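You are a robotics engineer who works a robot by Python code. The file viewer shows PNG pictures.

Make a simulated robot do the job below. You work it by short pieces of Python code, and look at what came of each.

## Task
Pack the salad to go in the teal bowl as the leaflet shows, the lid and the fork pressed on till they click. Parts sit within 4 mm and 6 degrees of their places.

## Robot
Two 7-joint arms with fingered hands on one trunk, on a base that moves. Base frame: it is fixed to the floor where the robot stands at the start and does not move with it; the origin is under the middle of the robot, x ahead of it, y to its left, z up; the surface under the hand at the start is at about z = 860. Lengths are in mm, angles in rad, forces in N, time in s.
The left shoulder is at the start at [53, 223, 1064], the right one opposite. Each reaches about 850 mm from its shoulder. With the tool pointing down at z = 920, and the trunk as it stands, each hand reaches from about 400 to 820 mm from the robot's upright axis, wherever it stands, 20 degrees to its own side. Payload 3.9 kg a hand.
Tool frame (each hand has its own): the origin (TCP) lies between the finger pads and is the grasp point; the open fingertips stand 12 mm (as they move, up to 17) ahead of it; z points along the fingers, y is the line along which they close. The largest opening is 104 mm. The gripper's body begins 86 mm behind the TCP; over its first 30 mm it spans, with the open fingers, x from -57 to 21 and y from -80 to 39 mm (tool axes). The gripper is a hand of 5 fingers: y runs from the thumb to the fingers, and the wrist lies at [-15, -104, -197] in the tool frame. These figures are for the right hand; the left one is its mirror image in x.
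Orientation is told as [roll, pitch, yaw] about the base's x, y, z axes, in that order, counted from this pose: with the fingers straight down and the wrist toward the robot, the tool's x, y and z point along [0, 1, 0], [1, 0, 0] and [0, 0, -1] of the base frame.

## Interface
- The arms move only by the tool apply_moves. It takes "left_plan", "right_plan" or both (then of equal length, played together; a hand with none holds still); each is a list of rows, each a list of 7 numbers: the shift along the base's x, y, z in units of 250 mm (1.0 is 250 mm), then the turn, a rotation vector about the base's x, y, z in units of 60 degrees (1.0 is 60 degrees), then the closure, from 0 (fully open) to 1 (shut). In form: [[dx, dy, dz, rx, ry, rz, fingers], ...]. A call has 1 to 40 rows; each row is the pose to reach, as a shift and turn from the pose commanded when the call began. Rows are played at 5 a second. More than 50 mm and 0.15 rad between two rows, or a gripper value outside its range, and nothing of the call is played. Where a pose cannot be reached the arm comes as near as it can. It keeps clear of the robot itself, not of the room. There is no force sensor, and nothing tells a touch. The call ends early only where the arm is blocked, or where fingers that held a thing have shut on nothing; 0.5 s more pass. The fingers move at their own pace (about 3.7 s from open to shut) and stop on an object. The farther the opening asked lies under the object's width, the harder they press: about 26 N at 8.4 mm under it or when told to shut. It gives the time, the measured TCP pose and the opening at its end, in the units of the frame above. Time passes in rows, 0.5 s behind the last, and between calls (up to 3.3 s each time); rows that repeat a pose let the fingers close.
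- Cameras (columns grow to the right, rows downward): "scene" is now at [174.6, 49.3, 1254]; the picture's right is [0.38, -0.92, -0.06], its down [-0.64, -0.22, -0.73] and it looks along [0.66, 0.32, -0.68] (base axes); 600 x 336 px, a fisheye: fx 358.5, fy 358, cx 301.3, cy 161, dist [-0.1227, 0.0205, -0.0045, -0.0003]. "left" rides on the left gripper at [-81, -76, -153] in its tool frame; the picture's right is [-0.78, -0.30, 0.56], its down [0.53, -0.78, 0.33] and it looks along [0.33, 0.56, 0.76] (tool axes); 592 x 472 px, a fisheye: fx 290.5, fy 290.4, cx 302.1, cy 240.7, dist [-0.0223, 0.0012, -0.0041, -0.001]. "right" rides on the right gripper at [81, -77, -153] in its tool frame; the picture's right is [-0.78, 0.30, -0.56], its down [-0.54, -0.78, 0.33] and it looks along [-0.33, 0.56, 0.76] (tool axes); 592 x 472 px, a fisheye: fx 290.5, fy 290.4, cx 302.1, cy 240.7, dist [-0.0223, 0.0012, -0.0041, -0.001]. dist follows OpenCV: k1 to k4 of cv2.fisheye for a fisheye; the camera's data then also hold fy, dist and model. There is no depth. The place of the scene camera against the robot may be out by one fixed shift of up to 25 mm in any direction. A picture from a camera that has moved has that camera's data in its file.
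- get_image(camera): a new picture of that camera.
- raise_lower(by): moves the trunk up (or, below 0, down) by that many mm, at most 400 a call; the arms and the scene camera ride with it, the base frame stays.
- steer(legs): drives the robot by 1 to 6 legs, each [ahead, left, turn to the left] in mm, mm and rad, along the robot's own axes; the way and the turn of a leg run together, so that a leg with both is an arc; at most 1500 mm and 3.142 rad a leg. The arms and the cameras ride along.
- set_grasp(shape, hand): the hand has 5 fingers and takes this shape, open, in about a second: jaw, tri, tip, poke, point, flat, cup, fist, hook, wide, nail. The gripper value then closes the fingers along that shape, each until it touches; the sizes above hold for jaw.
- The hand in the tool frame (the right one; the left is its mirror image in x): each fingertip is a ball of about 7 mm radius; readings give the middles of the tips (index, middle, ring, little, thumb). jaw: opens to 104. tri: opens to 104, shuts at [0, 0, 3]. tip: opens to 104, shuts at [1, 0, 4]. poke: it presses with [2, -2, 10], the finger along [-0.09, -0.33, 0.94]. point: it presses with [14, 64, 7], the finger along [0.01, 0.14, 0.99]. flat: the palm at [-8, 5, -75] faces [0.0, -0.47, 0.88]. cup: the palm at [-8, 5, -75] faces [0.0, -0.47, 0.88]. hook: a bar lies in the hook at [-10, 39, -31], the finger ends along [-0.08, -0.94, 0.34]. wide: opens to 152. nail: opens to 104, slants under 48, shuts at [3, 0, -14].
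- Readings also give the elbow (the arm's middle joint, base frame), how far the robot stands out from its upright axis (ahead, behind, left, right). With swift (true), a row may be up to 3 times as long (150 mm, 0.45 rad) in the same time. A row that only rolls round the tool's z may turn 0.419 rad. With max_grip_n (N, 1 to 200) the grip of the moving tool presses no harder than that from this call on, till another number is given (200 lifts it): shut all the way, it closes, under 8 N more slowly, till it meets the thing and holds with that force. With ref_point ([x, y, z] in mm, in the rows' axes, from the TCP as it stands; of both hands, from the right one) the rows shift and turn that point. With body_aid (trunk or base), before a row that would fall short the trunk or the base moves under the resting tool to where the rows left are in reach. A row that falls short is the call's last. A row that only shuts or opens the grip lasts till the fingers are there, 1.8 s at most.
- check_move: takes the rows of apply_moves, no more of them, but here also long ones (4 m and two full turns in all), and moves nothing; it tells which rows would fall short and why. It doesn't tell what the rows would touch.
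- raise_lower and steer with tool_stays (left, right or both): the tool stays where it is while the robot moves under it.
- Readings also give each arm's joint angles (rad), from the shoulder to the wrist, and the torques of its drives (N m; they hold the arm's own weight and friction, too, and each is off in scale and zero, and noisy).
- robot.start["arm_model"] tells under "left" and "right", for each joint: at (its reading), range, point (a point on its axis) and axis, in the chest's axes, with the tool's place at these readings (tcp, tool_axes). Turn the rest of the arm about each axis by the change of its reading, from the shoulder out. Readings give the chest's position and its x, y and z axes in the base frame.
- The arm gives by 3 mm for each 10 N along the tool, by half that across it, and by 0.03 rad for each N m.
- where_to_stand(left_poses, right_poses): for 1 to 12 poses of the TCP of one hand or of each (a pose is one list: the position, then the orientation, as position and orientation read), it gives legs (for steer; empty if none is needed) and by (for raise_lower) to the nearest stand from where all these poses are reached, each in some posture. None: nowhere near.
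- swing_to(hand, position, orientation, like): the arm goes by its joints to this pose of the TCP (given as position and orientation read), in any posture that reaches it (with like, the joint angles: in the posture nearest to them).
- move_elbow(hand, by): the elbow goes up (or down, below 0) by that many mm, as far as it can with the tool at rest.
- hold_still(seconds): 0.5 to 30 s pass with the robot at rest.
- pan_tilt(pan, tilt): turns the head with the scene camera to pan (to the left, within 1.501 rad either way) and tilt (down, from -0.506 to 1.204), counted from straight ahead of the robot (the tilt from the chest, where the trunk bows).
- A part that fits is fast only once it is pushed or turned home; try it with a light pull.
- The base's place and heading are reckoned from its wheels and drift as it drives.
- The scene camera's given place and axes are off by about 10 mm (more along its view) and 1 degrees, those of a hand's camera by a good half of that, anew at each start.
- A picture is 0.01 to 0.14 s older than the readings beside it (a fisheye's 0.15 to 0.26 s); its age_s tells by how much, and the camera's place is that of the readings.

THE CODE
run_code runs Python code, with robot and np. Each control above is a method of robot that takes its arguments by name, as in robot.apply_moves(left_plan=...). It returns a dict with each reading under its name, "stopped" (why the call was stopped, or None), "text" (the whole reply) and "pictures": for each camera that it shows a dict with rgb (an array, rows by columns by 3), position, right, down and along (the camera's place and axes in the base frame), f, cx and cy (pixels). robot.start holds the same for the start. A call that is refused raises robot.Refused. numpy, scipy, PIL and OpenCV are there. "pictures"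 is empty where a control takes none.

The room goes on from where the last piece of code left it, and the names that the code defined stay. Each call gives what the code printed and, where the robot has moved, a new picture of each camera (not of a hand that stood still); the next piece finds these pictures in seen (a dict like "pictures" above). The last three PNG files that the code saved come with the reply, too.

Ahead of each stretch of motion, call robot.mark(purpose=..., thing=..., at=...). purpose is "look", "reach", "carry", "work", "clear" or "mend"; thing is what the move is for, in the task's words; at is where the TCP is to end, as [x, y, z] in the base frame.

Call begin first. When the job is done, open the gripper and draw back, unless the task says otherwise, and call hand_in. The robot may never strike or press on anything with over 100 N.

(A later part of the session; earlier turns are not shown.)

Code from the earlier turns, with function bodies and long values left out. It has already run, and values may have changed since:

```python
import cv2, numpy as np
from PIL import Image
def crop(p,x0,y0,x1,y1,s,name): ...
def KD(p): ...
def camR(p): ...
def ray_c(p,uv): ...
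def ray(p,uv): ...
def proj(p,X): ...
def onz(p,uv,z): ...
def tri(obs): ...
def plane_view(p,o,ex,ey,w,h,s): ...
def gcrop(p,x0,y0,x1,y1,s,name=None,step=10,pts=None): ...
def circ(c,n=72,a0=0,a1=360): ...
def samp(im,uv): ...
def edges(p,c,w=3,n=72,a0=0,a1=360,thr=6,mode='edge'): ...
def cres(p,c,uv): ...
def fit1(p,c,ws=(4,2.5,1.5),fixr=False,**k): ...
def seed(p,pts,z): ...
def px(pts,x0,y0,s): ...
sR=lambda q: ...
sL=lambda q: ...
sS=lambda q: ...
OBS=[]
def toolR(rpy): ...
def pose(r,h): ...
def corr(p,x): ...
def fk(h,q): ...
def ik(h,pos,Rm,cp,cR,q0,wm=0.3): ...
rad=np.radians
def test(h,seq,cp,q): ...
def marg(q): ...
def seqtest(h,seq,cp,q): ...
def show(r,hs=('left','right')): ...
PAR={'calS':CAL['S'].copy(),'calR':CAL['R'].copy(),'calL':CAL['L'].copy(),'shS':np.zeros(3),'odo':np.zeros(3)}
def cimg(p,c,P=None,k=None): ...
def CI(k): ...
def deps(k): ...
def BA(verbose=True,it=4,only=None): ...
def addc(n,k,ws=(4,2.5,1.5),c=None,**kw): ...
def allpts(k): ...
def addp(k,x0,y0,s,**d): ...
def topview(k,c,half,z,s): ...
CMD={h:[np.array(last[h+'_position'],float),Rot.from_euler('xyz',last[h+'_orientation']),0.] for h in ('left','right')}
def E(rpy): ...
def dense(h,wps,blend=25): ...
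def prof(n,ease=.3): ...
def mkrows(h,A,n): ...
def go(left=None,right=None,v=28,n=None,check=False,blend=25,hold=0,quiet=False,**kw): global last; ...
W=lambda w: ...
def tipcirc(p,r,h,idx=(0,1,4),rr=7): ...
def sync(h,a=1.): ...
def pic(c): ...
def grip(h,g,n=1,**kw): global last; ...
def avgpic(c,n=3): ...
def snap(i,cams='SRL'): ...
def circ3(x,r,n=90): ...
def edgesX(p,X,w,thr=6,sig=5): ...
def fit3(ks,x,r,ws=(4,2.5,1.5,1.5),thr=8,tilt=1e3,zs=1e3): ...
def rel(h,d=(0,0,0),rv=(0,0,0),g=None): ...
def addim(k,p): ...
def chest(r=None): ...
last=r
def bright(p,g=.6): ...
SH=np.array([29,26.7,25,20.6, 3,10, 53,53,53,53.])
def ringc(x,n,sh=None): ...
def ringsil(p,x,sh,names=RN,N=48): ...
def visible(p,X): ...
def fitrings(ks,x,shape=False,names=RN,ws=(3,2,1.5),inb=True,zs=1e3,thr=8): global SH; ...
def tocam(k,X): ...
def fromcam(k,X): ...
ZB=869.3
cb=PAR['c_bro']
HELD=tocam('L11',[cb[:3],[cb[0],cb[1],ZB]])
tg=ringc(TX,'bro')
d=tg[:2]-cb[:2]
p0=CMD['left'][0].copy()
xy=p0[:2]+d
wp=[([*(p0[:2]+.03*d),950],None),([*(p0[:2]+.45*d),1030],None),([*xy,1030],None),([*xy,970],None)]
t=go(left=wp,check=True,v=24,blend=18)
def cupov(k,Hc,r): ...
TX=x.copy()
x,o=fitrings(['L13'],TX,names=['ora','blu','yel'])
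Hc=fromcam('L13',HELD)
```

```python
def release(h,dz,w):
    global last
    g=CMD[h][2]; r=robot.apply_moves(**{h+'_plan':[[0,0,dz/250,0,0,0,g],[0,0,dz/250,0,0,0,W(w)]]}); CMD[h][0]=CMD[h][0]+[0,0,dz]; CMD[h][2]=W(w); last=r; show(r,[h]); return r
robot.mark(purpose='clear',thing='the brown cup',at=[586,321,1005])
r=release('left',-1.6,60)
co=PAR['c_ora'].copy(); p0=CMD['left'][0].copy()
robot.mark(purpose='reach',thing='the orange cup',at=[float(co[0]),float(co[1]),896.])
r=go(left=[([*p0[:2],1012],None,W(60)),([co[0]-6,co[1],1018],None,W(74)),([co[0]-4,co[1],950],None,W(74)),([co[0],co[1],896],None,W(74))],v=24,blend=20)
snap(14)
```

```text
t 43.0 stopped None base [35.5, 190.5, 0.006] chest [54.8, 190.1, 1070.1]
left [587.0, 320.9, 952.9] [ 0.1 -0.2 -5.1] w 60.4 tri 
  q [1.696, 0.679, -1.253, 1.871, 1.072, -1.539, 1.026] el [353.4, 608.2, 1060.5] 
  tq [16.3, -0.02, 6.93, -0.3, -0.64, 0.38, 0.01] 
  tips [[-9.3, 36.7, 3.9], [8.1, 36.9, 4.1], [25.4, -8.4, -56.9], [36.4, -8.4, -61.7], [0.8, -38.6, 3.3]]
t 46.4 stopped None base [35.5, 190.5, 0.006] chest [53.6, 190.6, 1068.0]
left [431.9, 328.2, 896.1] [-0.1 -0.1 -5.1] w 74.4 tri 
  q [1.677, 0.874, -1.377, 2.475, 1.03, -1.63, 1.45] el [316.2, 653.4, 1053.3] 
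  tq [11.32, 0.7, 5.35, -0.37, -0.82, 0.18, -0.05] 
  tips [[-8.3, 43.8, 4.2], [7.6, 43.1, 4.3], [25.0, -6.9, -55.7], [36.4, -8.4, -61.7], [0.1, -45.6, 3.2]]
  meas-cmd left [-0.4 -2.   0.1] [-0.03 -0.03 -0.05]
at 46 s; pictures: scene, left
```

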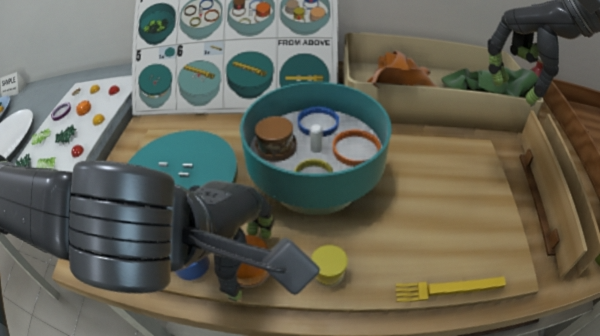

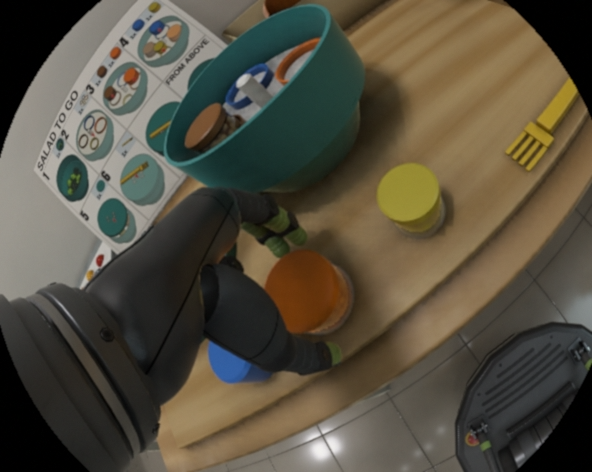

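```python
x,o=fitrings(['R14','S14'],TX,names=['ora','blu','yel']); TX=x.copy()
y,_=fit3(['R14','S14','L14'],[*ringc(TX,'bro')[:2],962,0,0],24,ws=(2,1.5,1),thr=4); print(ringc(TX,'bro'))
r=grip('left',1,n=2,max_grip_n=10)
snap(15)
addc('yel','L15',ws=(3,2,1.5)); addc('rim','L15',ws=(3,2,1.5))
BA(only=['c_ora'],it=2)
co=PAR['c_ora'].copy()
y,o=fit3(['L15'],[*co[:3],0,0],co[3],ws=(3,1.5,1),thr=4,tilt=.05,zs=.05)
Hc=np.array([y[:3],[y[0],y[1],ZB]]); HELD=tocam('L15',Hc)
gcrop(bright(CI('L15')),150,0,480,380,3,'a.png',50,np.vstack([allpts('L15'),cupov('L15',Hc,27.8)]))
```

```text
['R14', 'S14'] [590.   269.68 928.05   4.36]  {'R14': 163, 'S14': 162}
['R14', 'S14', 'L14'] [585.8  323.15 962.16   1.17  -0.86] {'R14': 87, 'S14': 85, 'L14': 12}
[585.97 322.58 928.05]
t 48.6 stopped None base [35.5, 190.5, 0.006] chest [53.6, 190.7, 1068.0]
left [431.9, 327.9, 896.2] [-0.1 -0.2 -5.1] w 46.5 tri 
  q [1.677, 0.873, -1.377, 2.475, 1.03, -1.632, 1.45] el [312.3, 654.6, 1055.5] 
  tq [11.81, 0.24, 5.58, -0.65, -0.79, 0.1, 0.01] 
  tips [[-9.1, 27.6, 4.9], [8.9, 28.4, 3.8], [23.7, -7.1, -61.8], [36.5, -6.7, -67.0], [-0.5, -35.3, 3.2]]
yel L15 [439.7 234.9 902.7  20. ] 71
rim L15 [589.3 269.4 974.7  91.4] 52
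worst [(('p_bBR', 'R0'), 1.35), (('p_knob', 'S2'), 1.13), (('p_fend', 'R1'), 0.99), (('p_bFR', 'R0'), 0.94), (('p_fneck', 'S1'), 0.89)]
c_ora [432.2 330.2 902.9  27.9] +- [0.7 0.7 2.6 0.1]
['L15'] [431.47 328.29 902.92  -0.     0.  ] {'L15': 8}
at 49 s; pictures: scene, left, a.png
```

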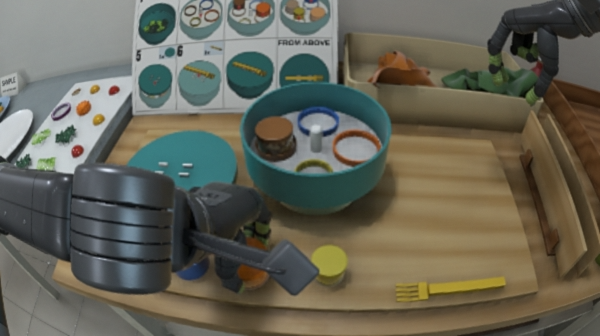

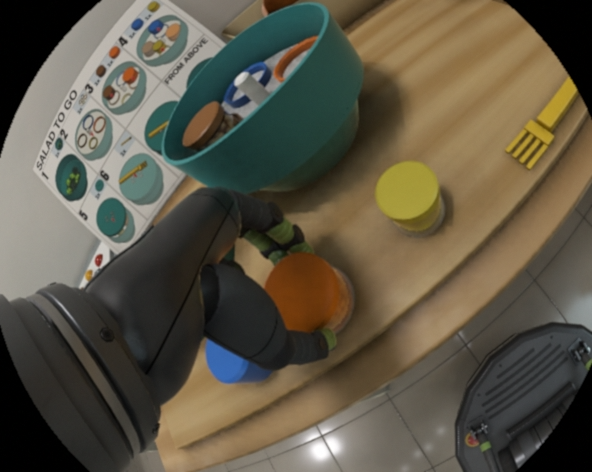

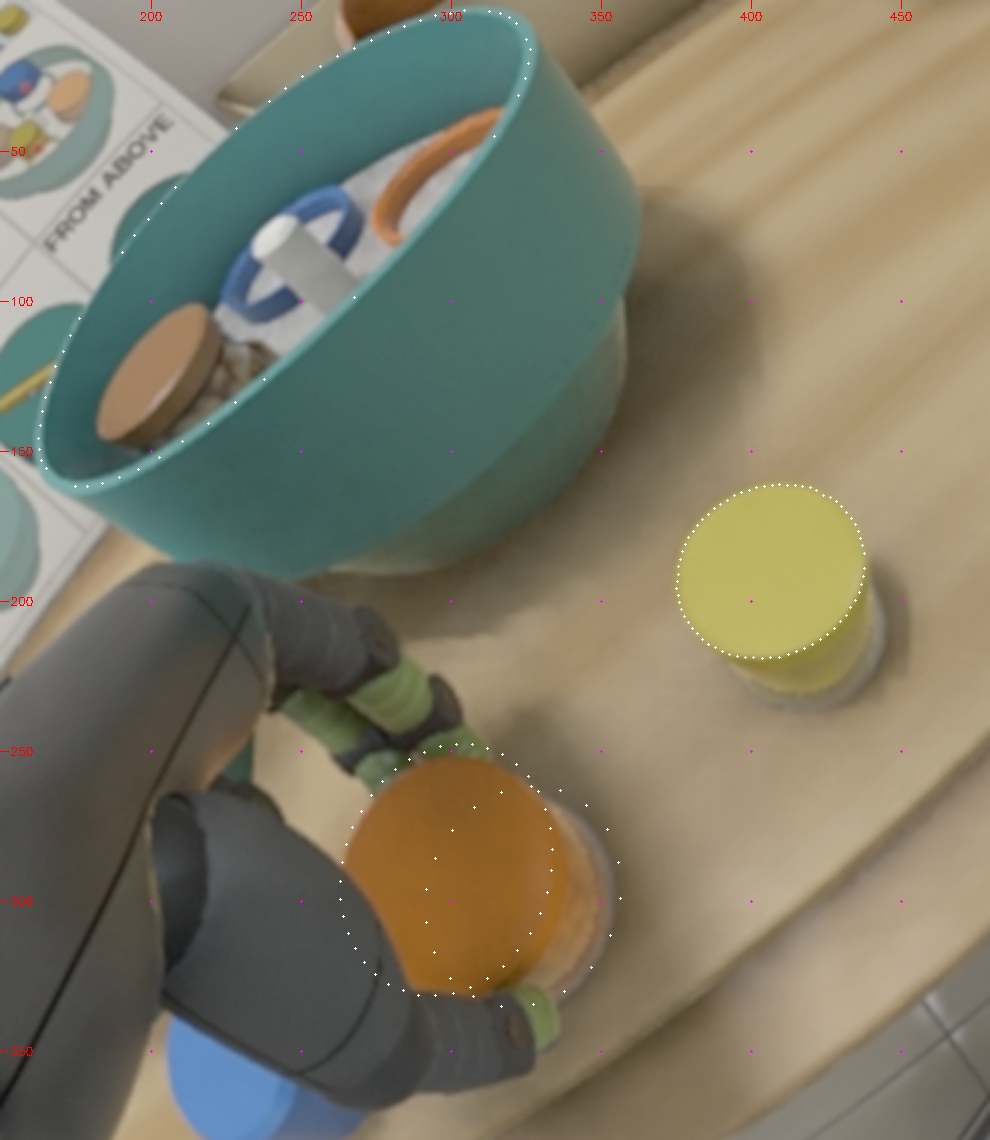

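```python
def gridfit(k,c,r,span=6,z=None):
    p=CI(k); best=None
    for dx in np.arange(-span,span+.1,.5):
        for dy in np.arange(-span,span+.1,.5):
            a=proj(p,circ([c[0]+dx,c[1]+dy,c[2],r-.7],72)); b=proj(p,circ([c[0]+dx,c[1]+dy,c[2],r+.7],72))
            f=lambda u:cv2.remap(p['rgb'],u[None,:,0].astype(np.float32),u[None,:,1].astype(np.float32),cv2.INTER_LINEAR)[0].astype(float)
            s=np.minimum(np.linalg.norm(f(a)-f(b),axis=1),25).sum()
            if best is None or s>best[0]: best=(s,c[0]+dx,c[1]+dy)
    return np.array([best[1],best[2],c[2]])
g=gridfit('L15',co,27.9); print(g)
y,o=fit3(['L15'],[*g,0,0],27.9,ws=(1.5,1),thr=3,tilt=.05,zs=.05)
y2,o2=fit3(['R15'],[*g,0,0],27.9,ws=(1.5,1),thr=3,tilt=.05,zs=.05)
Hc=np.array([y[:3],[y[0],y[1],ZB]]); HELD=tocam('L15',Hc)
gcrop(bright(CI('L15')),250,225,380,365,6,'a.png',50,cupov('L15',Hc,27.9))
tg=ringc(TX,'ora'); d=tg[:2]-y[:2]; p0=CMD['left'][0].copy(); xy=p0[:2]+d; print(xy)
robot.mark(purpose='carry',thing='the orange cup',at=[float(xy[0]),float(xy[1]),954.])
wp=[([*(p0[:2]+.02*d),975],None),([*(p0[:2]+.25*d),1028],None),([*xy,1028],None),([*xy,970],None)]
t=go(left=wp,check=True,v=24,blend=18)
if 'every row is in reach' in t: r=go(left=wp,v=24,blend=18)
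snap(16)
x,o=fitrings(['L16'],TX,names=['ora','blu','yel'])
Hc=fromcam('L16',HELD); print(Hc, ringc(x,'ora'))
Image.fromarray(np.hstack([gcrop(bright(CI('L16')),250,225,380,365,6,None,50,cupov('L16',Hc,27.9)),gcrop(bright(CI('S16')),325,100,395,170,12,None,50,cupov('S16',Hc,27.9))])).save('b.png')
```

```text
[429.23 329.23 902.92]
['L15'] [428.92 329.85 902.92  -0.     0.  ] {'L15': 37}
['R15'] [429.7  328.99 902.92   0.     0.  ] {'R15': 62}
[597.4  217.14]
15 rows: every row is in reach
left fingertips at the last pose, as now bent (base frame): [[624.0, 205.0, 966.0], [627.0, 223.0, 966.0], [592.0, 241.0, 1032.0], [593.0, 253.0, 1037.0], [563.0, 219.0, 967.0]]
t 52.0 stopped None base [35.5, 190.5, 0.006] chest [55.1, 190.7, 1068.5]
left [597.4, 216.3, 967.3] [ 0.1 -0.1 -5.1] w 46.4 tri 
  q [1.82, 0.386, -1.372, 1.688, 1.086, -1.548, 1.168] el [397.6, 521.6, 1096.9] 
  tq [17.36, 0.52, 6.92, -0.42, -0.79, 0.37, 0.05] 
  tips [[-9.1, 27.6, 4.9], [8.9, 28.4, 3.8], [24.4, -5.5, -64.6], [36.6, -5.0, -70.3], [-0.5, -35.3, 3.2]]
  meas-cmd left [ 0.  -0.8 -2.7] [ 0.08 -0.04 -0.05]
['L16'] [589.08 270.15 926.24   4.09]  {'L16': 98}
[[595.36 216.54 973.29]
 [595.3  216.63 939.67]] [592.86 217.24 926.24]
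at 52 s; pictures: scene, left, a.png, b.png
```

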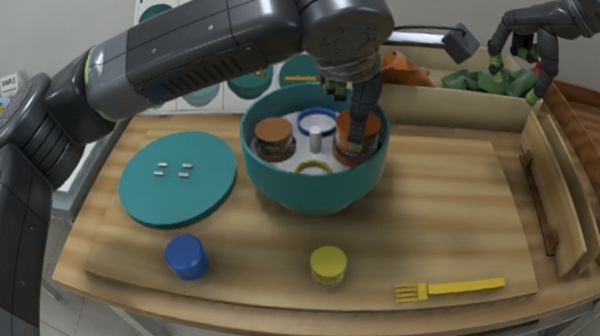

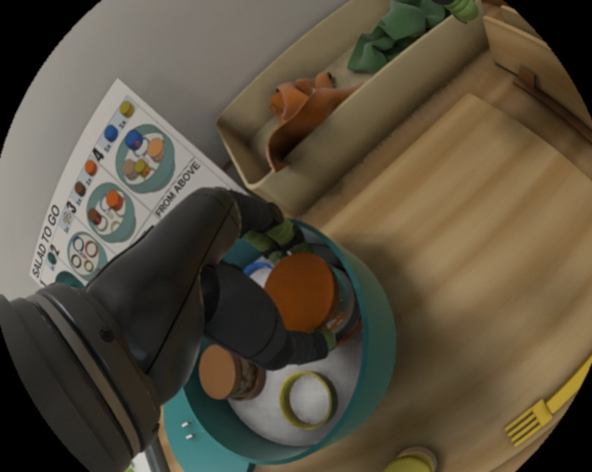

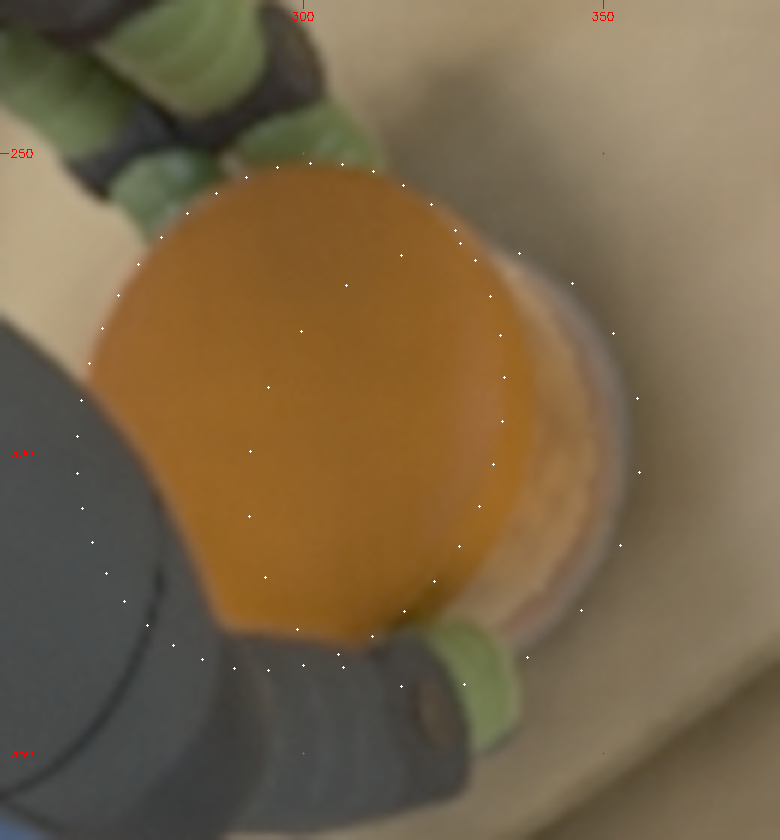

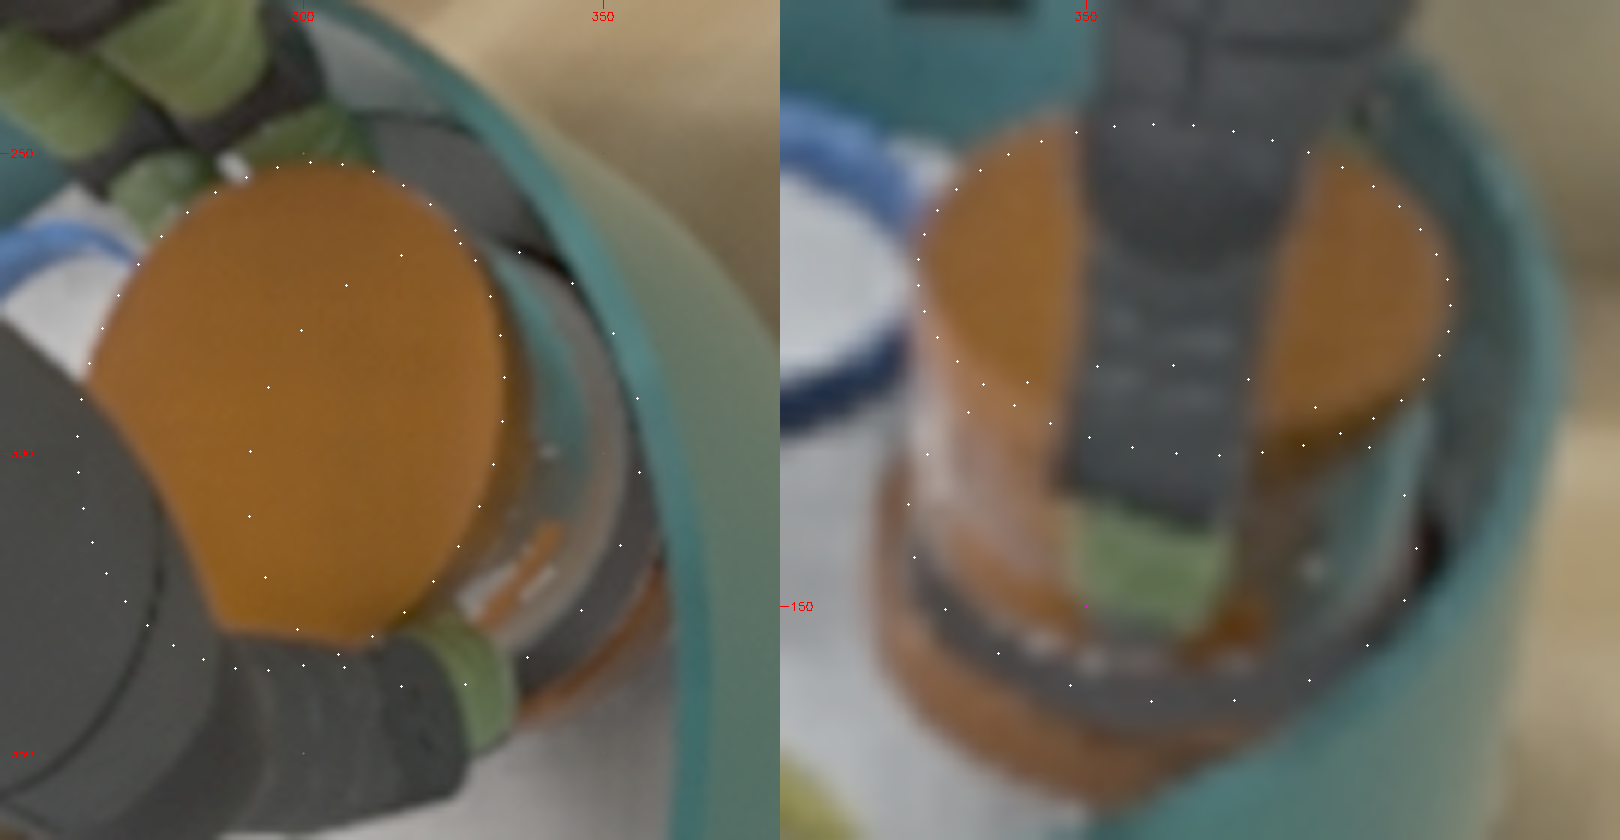

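```python
def reg(i,lists,it=2):
    import io,contextlib
    with contextlib.redirect_stdout(io.StringIO()):
        for c,ns in lists.items():
            for n in ns: addc(n,c+str(i),ws=(3,2,1.5))
    BA(verbose=False,it=it); print({c:PAR['n'+c+str(i)].round(1) for c in lists})
def chamfer(k,cs,span=4):
    # coarse shift of the camera from several circles
    p=CI(k); best=None
    X1=np.vstack([circ([c[0],c[1],c[2],c[3]-.7],48) for c in cs]); X2=np.vstack([circ([c[0],c[1],c[2],c[3]+.7],48) for c in cs])
    f=lambda u:cv2.remap(p['rgb'],u[None,:,0].astype(np.float32),u[None,:,1].astype(np.float32),cv2.INTER_LINEAR)[0].astype(float)
    g=np.arange(-span,span+.1,.67)
    for dx in g:
        for dy in g:
            for dz in g:
                d=np.array([dx,dy,dz]); s=np.minimum(np.linalg.norm(f(proj(p,X1-d))-f(proj(p,X2-d)),axis=1),30).sum()
                if best is None or s>best[0]: best=(s,d)
    PAR['n'+k][:3]+=best[1]@camR(p); print('cam shift',best[1])
chamfer('L16',[PAR['c_rimI'],PAR['c_rimO'],PAR['c_yel'],[*ringc(TX,'bro')[:2],962,24]])
reg(16,{'L':['rimI','rimO'],'S':['lid','blu','yel'],'R':['yel','blu']})
x,o=fitrings(['L16'],TX,names=['bro','blu','yel'],zs=.1)
x2,o2=fitrings(['S16','R16'],TX,names=['bro','blu','yel','ora'])
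Hc=fromcam('L16',HELD); print(Hc, ringc(x,'ora'),ringc(x2,'ora'))
y,_=fit3(['S16','R16','L16'],[*Hc[0],0,0],27.9,ws=(1.5,1),thr=3)
gcrop(bright(CI('L16')),150,200,450,472,4,'a.png',50,np.vstack([o['L16'],allpts('L16')]))
Image.fromarray(np.hstack([gcrop(bright(CI('R16')),100,70,230,210,6,None,50,cupov('R16',Hc,27.9)),gcrop(bright(CI('S16')),325,100,395,170,12,None,50,cupov('S16',Hc,27.9))])).save('b.png')
```

```text
cam shift [0.02 0.02 1.36]
{'L': array([-0.9, -0.9, -1.2,  0.4, -0.9,  0.5]), 'S': array([ 0.2,  0.1, -0. , -0. ,  0.1,  0.5]), 'R': array([-0.8, -0.1, -0.3, -5.6,  1.8,  3.6])}
['L16'] [589.5  270.2  928.06   4.02]  {'L16': 112}
['S16', 'R16'] [590.79 269.81 927.02   4.17]  {'S16': 159, 'R16': 99}
[[595.65 216.41 975.25]
 [595.61 216.54 941.63]] [593.22 217.28 928.06] [594.64 216.9  927.02]
['S16', 'R16', 'L16'] [595.67 216.44 975.19   0.01   0.11] {'S16': 67, 'R16': 44, 'L16': 55}
at 52 s; pictures: a.png, b.png
```

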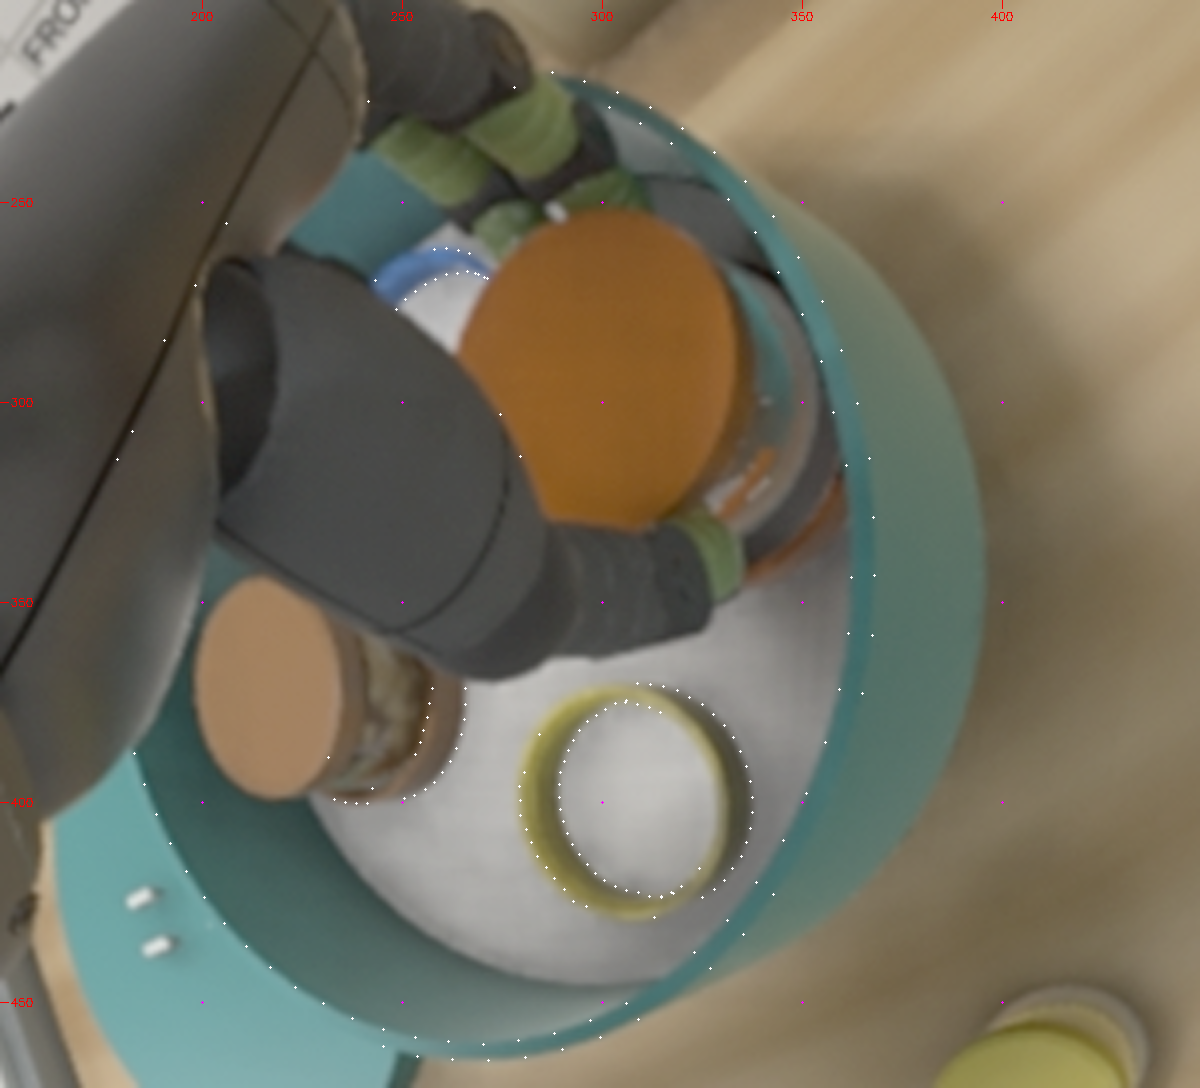

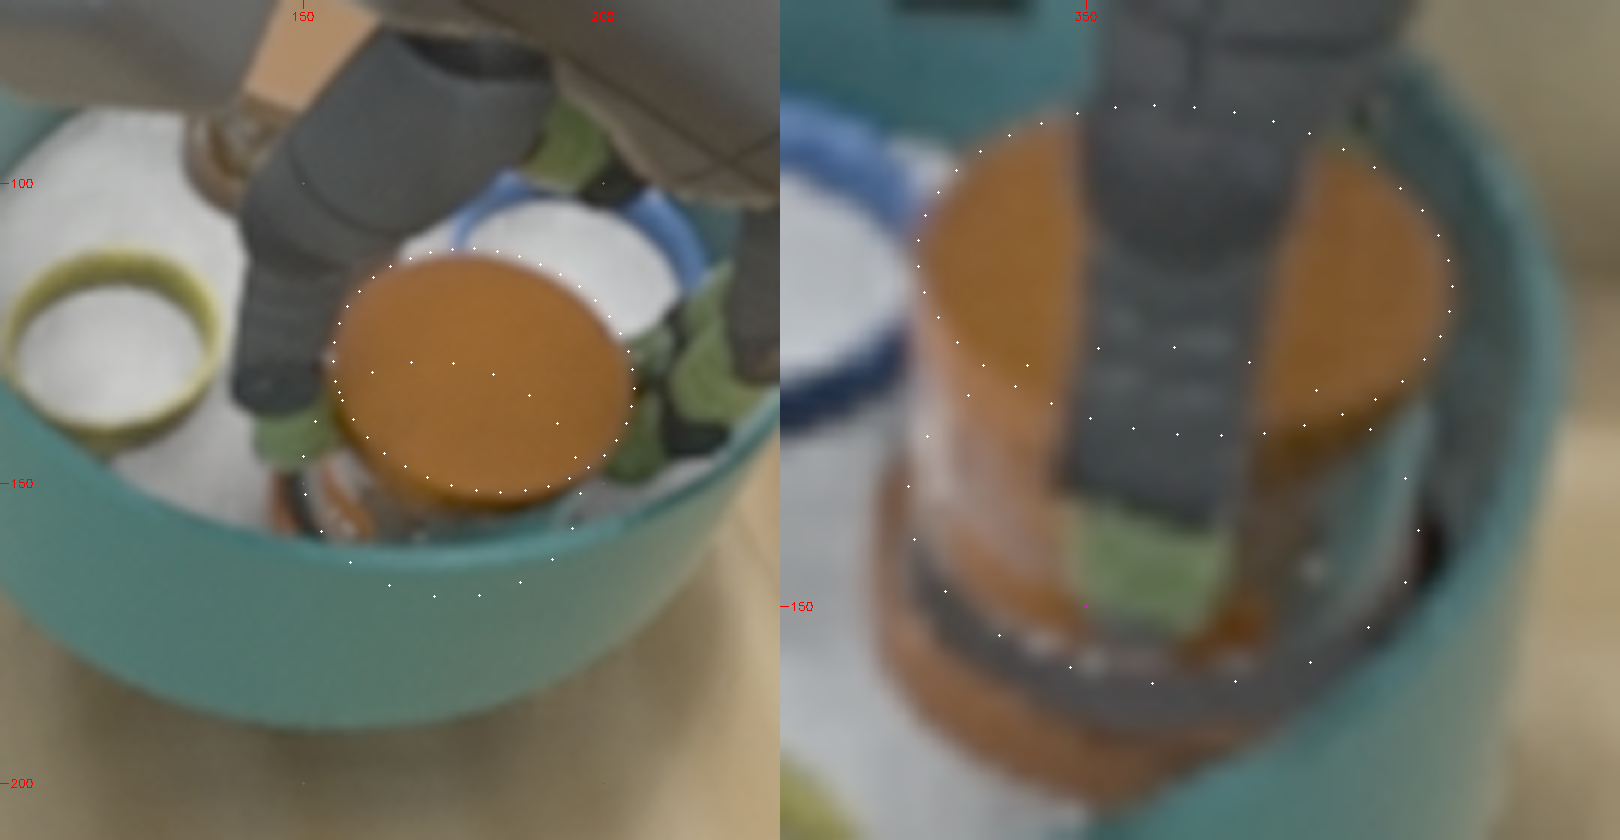

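```python
OBS[:]=[o for o in OBS if o[1]!='R16']
r=go(left=[rel('left',(-2.2,.7,-2)),rel('left',(-2.2,.7,-13.8))],n=5,blend=2)
snap(17)
chamfer('L17',[PAR['c_rimI'],PAR['c_rimO'],PAR['c_yel'],[*ringc(TX,'bro')[:2],962,24]])
x,o=fitrings(['L17'],TX,names=['bro','blu','yel'],zs=.3)
Hc=fromcam('L17',HELD); print(Hc, ringc(x,'ora'))
Image.fromarray(np.hstack([gcrop(bright(CI('L17')),250,225,380,365,6,None,50,cupov('L17',Hc,27.9)),gcrop(bright(CI('S17')),325,100,395,170,12,None,50)])).save('b.png')
```

```text
t 53.4 stopped None base [35.5, 190.5, 0.006] chest [55.0, 190.7, 1068.5]
left [595.5, 216.3, 956.0] [ 0.1 -0.2 -5.1] w 46.4 tri 
  q [1.799, 0.394, -1.381, 1.709, 1.065, -1.539, 1.182] el [400.7, 523.5, 1089.7] 
  tq [16.87, 0.51, 6.88, -0.28, -0.71, 0.28, 0.04] 
  tips [[-9.1, 27.6, 4.9], [8.9, 28.4, 3.8], [24.4, -5.5, -64.6], [36.6, -5.0, -70.3], [-0.5, -35.3, 3.2]]
  meas-cmd left [ 0.3 -1.5 -0.2] [ 0.08 -0.09 -0.05]
cam shift [ 0.02 -0.65  0.02]
['L17'] [589.59 270.21 927.96   4.32]  {'L17': 118}
[[594.15 217.8  962.15]
 [594.18 217.8  928.53]] [593.59 217.31 927.96]
at 53 s; pictures: scene, left, b.png
```

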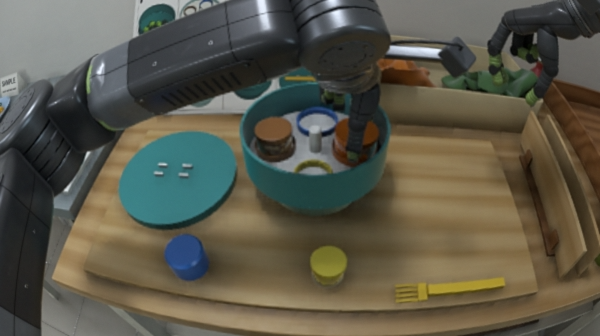

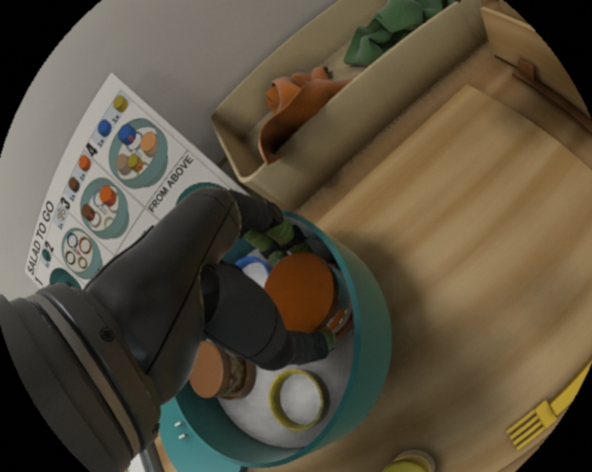

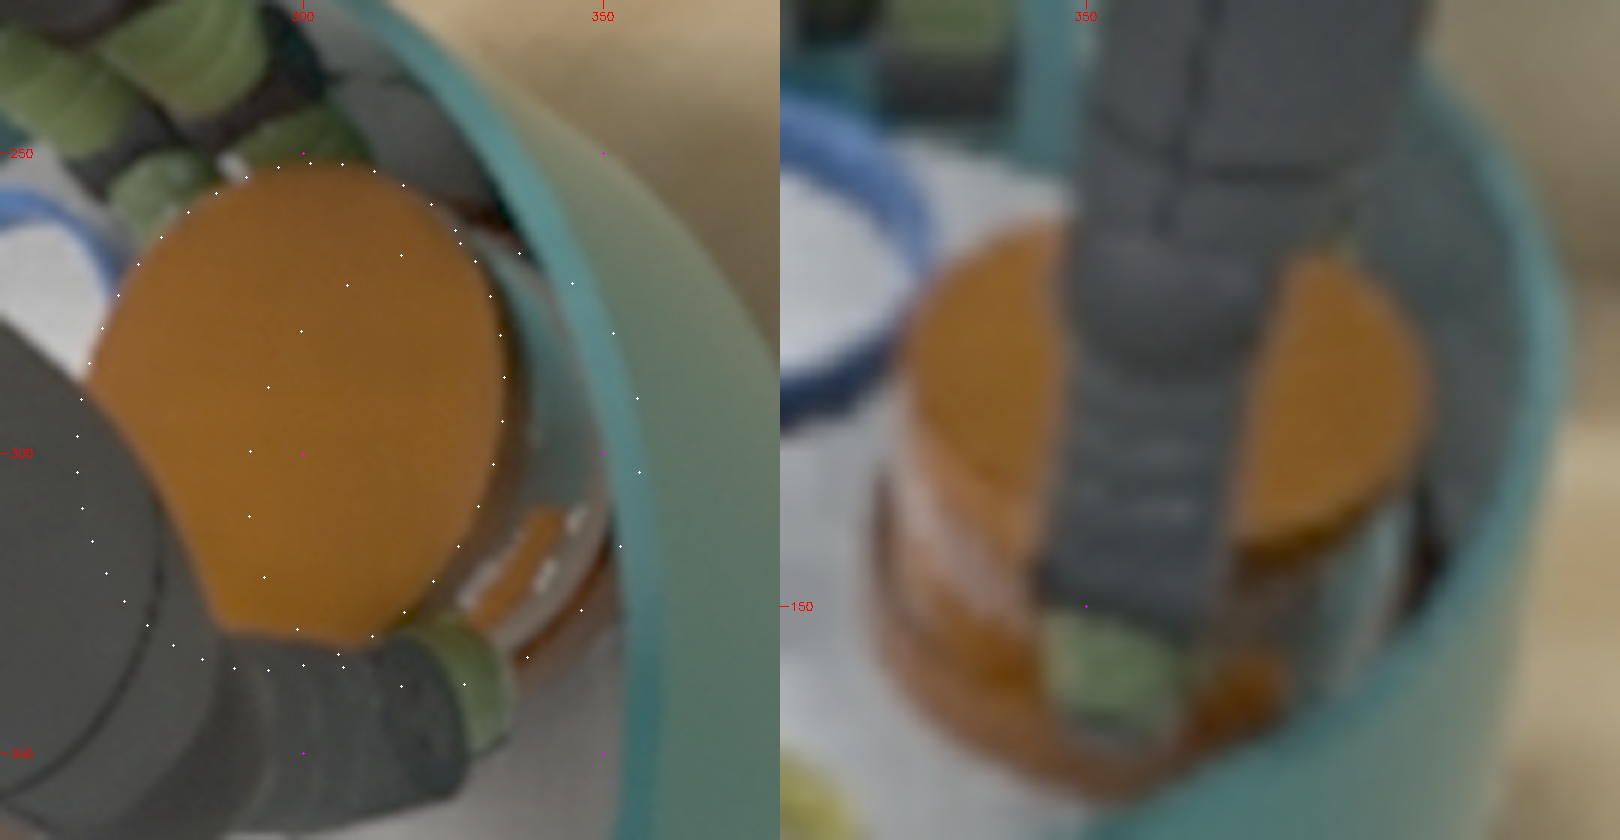

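```python
t,Rm=pose(last,'left')
def tl(pts): return t+np.array(pts,float)@Rm.T
line=tl([[-9,y,-19] for y in (30,40,50,60)])
print([np.linalg.norm(a[:2]-PAR['c_rimI'][:2]).round(1) for a in line])
Image.fromarray(np.hstack([gcrop(bright(CI('R17')),150,70,270,190,7,None,50,proj(CI('R17'),line)),gcrop(bright(CI('L17')),230,180,330,300,7,None,50,proj(CI('L17'),line))])).save('a.png')
```

```text
[np.float64(74.3), np.float64(80.1), np.float64(86.7), np.float64(93.9)]
at 53 s; pictures: a.png
```

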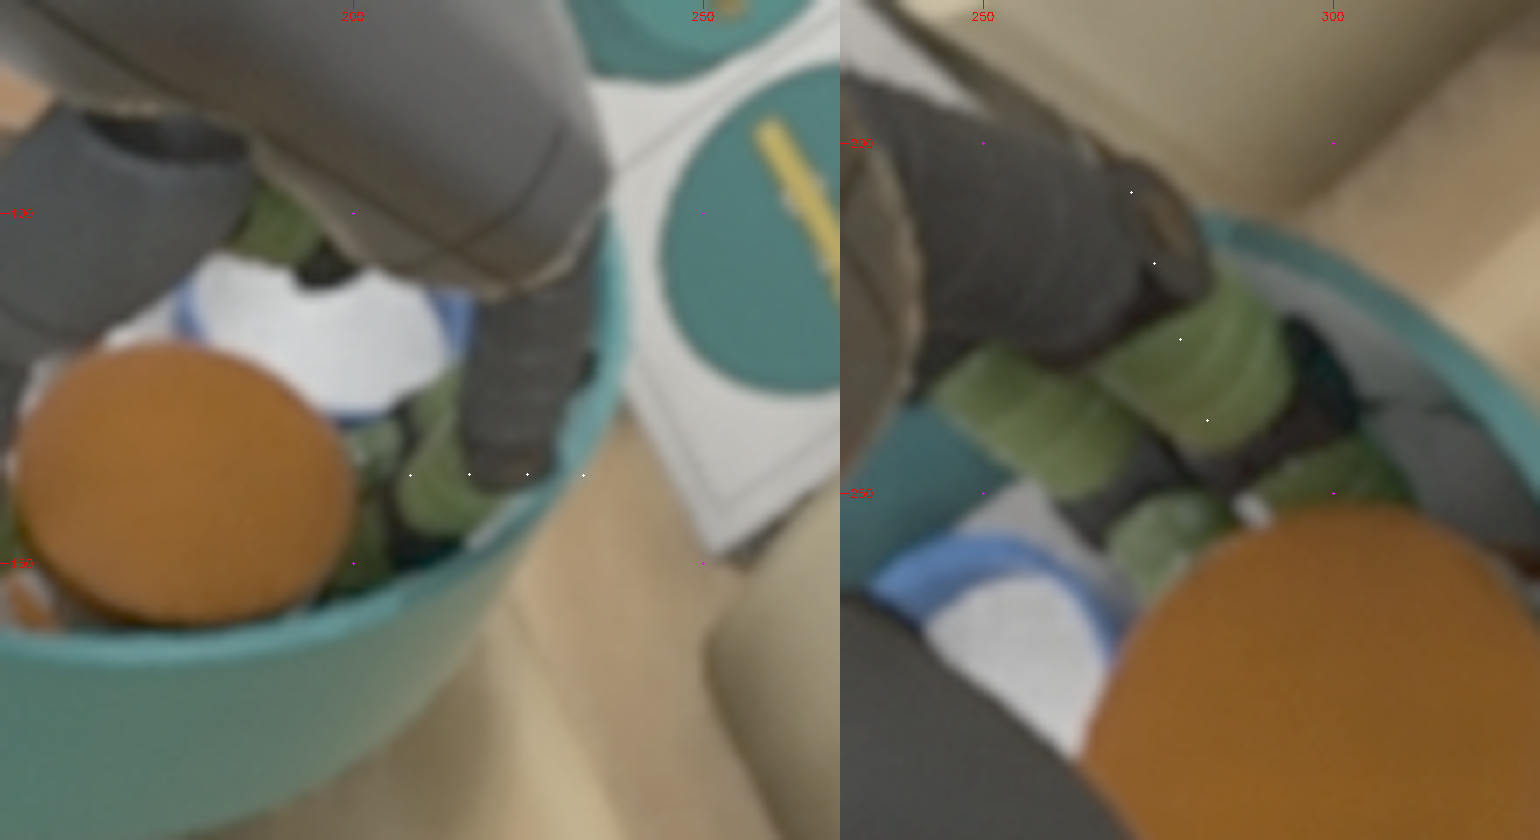

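```python
robot.mark(purpose='clear',thing='the orange cup',at=[592,218,1010])
r=release('left',-.6,58)
cb=PAR['c_blu'].copy(); p0=CMD['left'][0].copy()
robot.mark(purpose='reach',thing='the blue cup',at=[float(cb[0]),float(cb[1]),895.])
ty=toolR(rad([0,0,-65]))[:2,1]; g=cb[:2]+1.5*ty
wp=[(p0+[-3,.5,4],[0,0,-3],W(58)),(p0+[-4,2,58],[0,0,-3],W(58)),([470,360,1015],[0,0,-52],W(72)),([*g,950],[0,0,-65],W(72)),([*g,895],None,W(72))]
t=go(left=wp,check=True,v=24,blend=14)
if 'every row is in reach' in t: r=go(left=wp,v=24,blend=14)
snap(18)
```

```text
t 55.0 stopped None base [35.5, 190.5, 0.006] chest [55.0, 190.8, 1068.5]
left [594.7, 216.5, 955.2] [ 0.1 -0.2 -5.1] w 57.3 tri 
  q [1.798, 0.394, -1.382, 1.707, 1.063, -1.538, 1.18] el [398.0, 523.2, 1090.2] 
  tq [17.6, 0.41, 7.0, -0.61, -0.73, 0.34, 0.01] 
  tips [[-8.8, 36.3, 4.1], [9.4, 36.2, 4.2], [24.7, -7.0, -58.0], [36.4, -8.0, -65.3], [-0.4, -37.6, 2.6]]
21 rows: every row is in reach
left fingertips at the last pose, as now bent (base frame): [[431.0, 368.0, 891.0], [448.0, 375.0, 891.0], [444.0, 420.0, 953.0], [455.0, 426.0, 960.0], [409.0, 437.0, 892.0]]
t 60.1 stopped None base [35.5, 190.5, 0.006] chest [53.2, 191.4, 1068.7]
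left [425.9, 404.7, 893.6] [ -0.3   0.  -64.9] w 71.2 tri 
  q [1.389, 1.293, -1.086, 2.217, 1.756, -1.129, -0.255] el [190.9, 724.5, 1038.9] 
  tq [9.82, 2.41, 6.26, -0.25, 0.22, 0.68, 0.0] 
  tips [[-9.2, 42.3, 4.7], [9.0, 42.8, 4.9], [24.5, -7.0, -56.7], [35.7, -8.3, -61.5], [0.1, -43.5, 2.8]]
  meas-cmd left [ 1.4  0.5 -1.4] [-0.15  0.31  0.08]
at 60 s; pictures: scene, left
```

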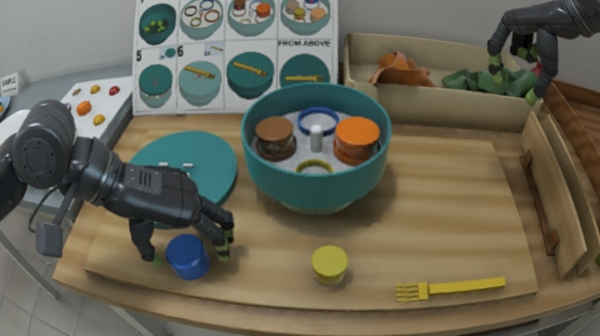

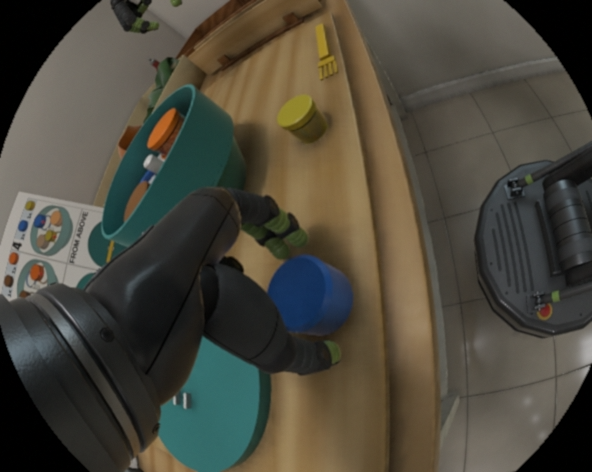

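```python
chamfer('L18',[PAR['c_lid'],PAR['c_yel'],PAR['c_blu']])
reg(18,{'L':['yel','lid','blu'],'S':['lid','blu','yel'],'R':['yel']})
TX,o=fitrings(['R18','S18'],TX,names=['blu','yel','bro','ora'],zs=.3)
for n,rr in (('bro',24),('ora',27.9)):
    y,_=fit3(['R18','S18'],[*ringc(TX,n)[:2],962,0,0],rr,ws=(2,1.5,1),thr=4); print(n,ringc(TX,n))
r=grip('left',1,n=2,max_grip_n=10)
snap(19)
chamfer('L19',[PAR['c_lid'],PAR['c_yel']])
reg(19,{'L':['yel','lid'],'S':['lid','yel'],'R':['yel']})
cb=PAR['c_blu'].copy(); print(cb)
g=gridfit('L19',cb,cb[3]); print(g)
y,o=fit3(['L19'],[*g,0,0],cb[3],ws=(1.5,1),thr=3,tilt=.05,zs=.05)
y2,o2=fit3(['S19'],[*g,0,0],cb[3],ws=(1.5,1),thr=3,tilt=.05,zs=.05)
Hc=np.array([y[:3],[y[0],y[1],ZB]]); HELD=tocam('L19',Hc)
gcrop(bright(CI('L19')),250,225,380,365,6,'a.png',50,cupov('L19',Hc,cb[3]))
gcrop(bright(CI('L18')),90,60,380,472,3,'b.png',50,allpts('L18'))
```

```text
cam shift [-0.65  0.02  0.02]
{'L': array([-0.1,  0. , -0.1,  0.9,  1. , -1.5]), 'S': array([-0. , -0.2, -0. , -0.3,  0.5,  0.5]), 'R': array([ 0.9, -0. ,  0.2,  0.1,  1.4,  0.4])}
['R18', 'S18'] [590.01 269.88 928.85   4.41]  {'R18': 168, 'S18': 159}
['R18', 'S18'] [585.28 322.89 962.96   0.56  -0.96] {'R18': 86, 'S18': 85}
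bro [585.94 322.77 928.85]
['R18', 'S18'] [593.88 217.76 962.85  -0.42  -1.13] {'R18': 88, 'S18': 88}
ora [594.09 216.98 928.85]
t 62.4 stopped None base [35.5, 190.5, 0.006] chest [53.2, 191.3, 1068.7]
left [426.0, 404.6, 893.6] [ -0.3   0.  -64.9] w 42.5 tri 
  q [1.389, 1.293, -1.086, 2.217, 1.756, -1.129, -0.255] el [190.9, 724.5, 1038.9] 
  tq [9.46, 2.74, 6.28, -0.27, 0.25, 0.68, 0.01] 
  tips [[-9.1, 24.5, 3.8], [8.7, 26.0, 3.1], [23.5, -7.3, -61.5], [35.1, -8.1, -67.0], [-0.6, -34.7, 2.7]]
cam shift [-0.65  0.02  0.02]
{'L': array([ 0.2, -0.2,  0.1,  0.4,  0.1, -1.3]), 'S': array([ 0.1, -0. ,  0. , -0.1,  0.3,  0.2]), 'R': array([ 0.8, -0. ,  0.2,  0. ,  1.2,  0.3])}
[423.9  405.22 900.71  25.41]
[423.4  405.22 900.71]
['L19'] [423.58 405.47 900.71   0.     0.  ] {'L19': 50}
['S19'] [423.65 405.81 900.71  -0.     0.  ] {'S19': 82}
at 62 s; pictures: scene, left, a.png, b.png
```

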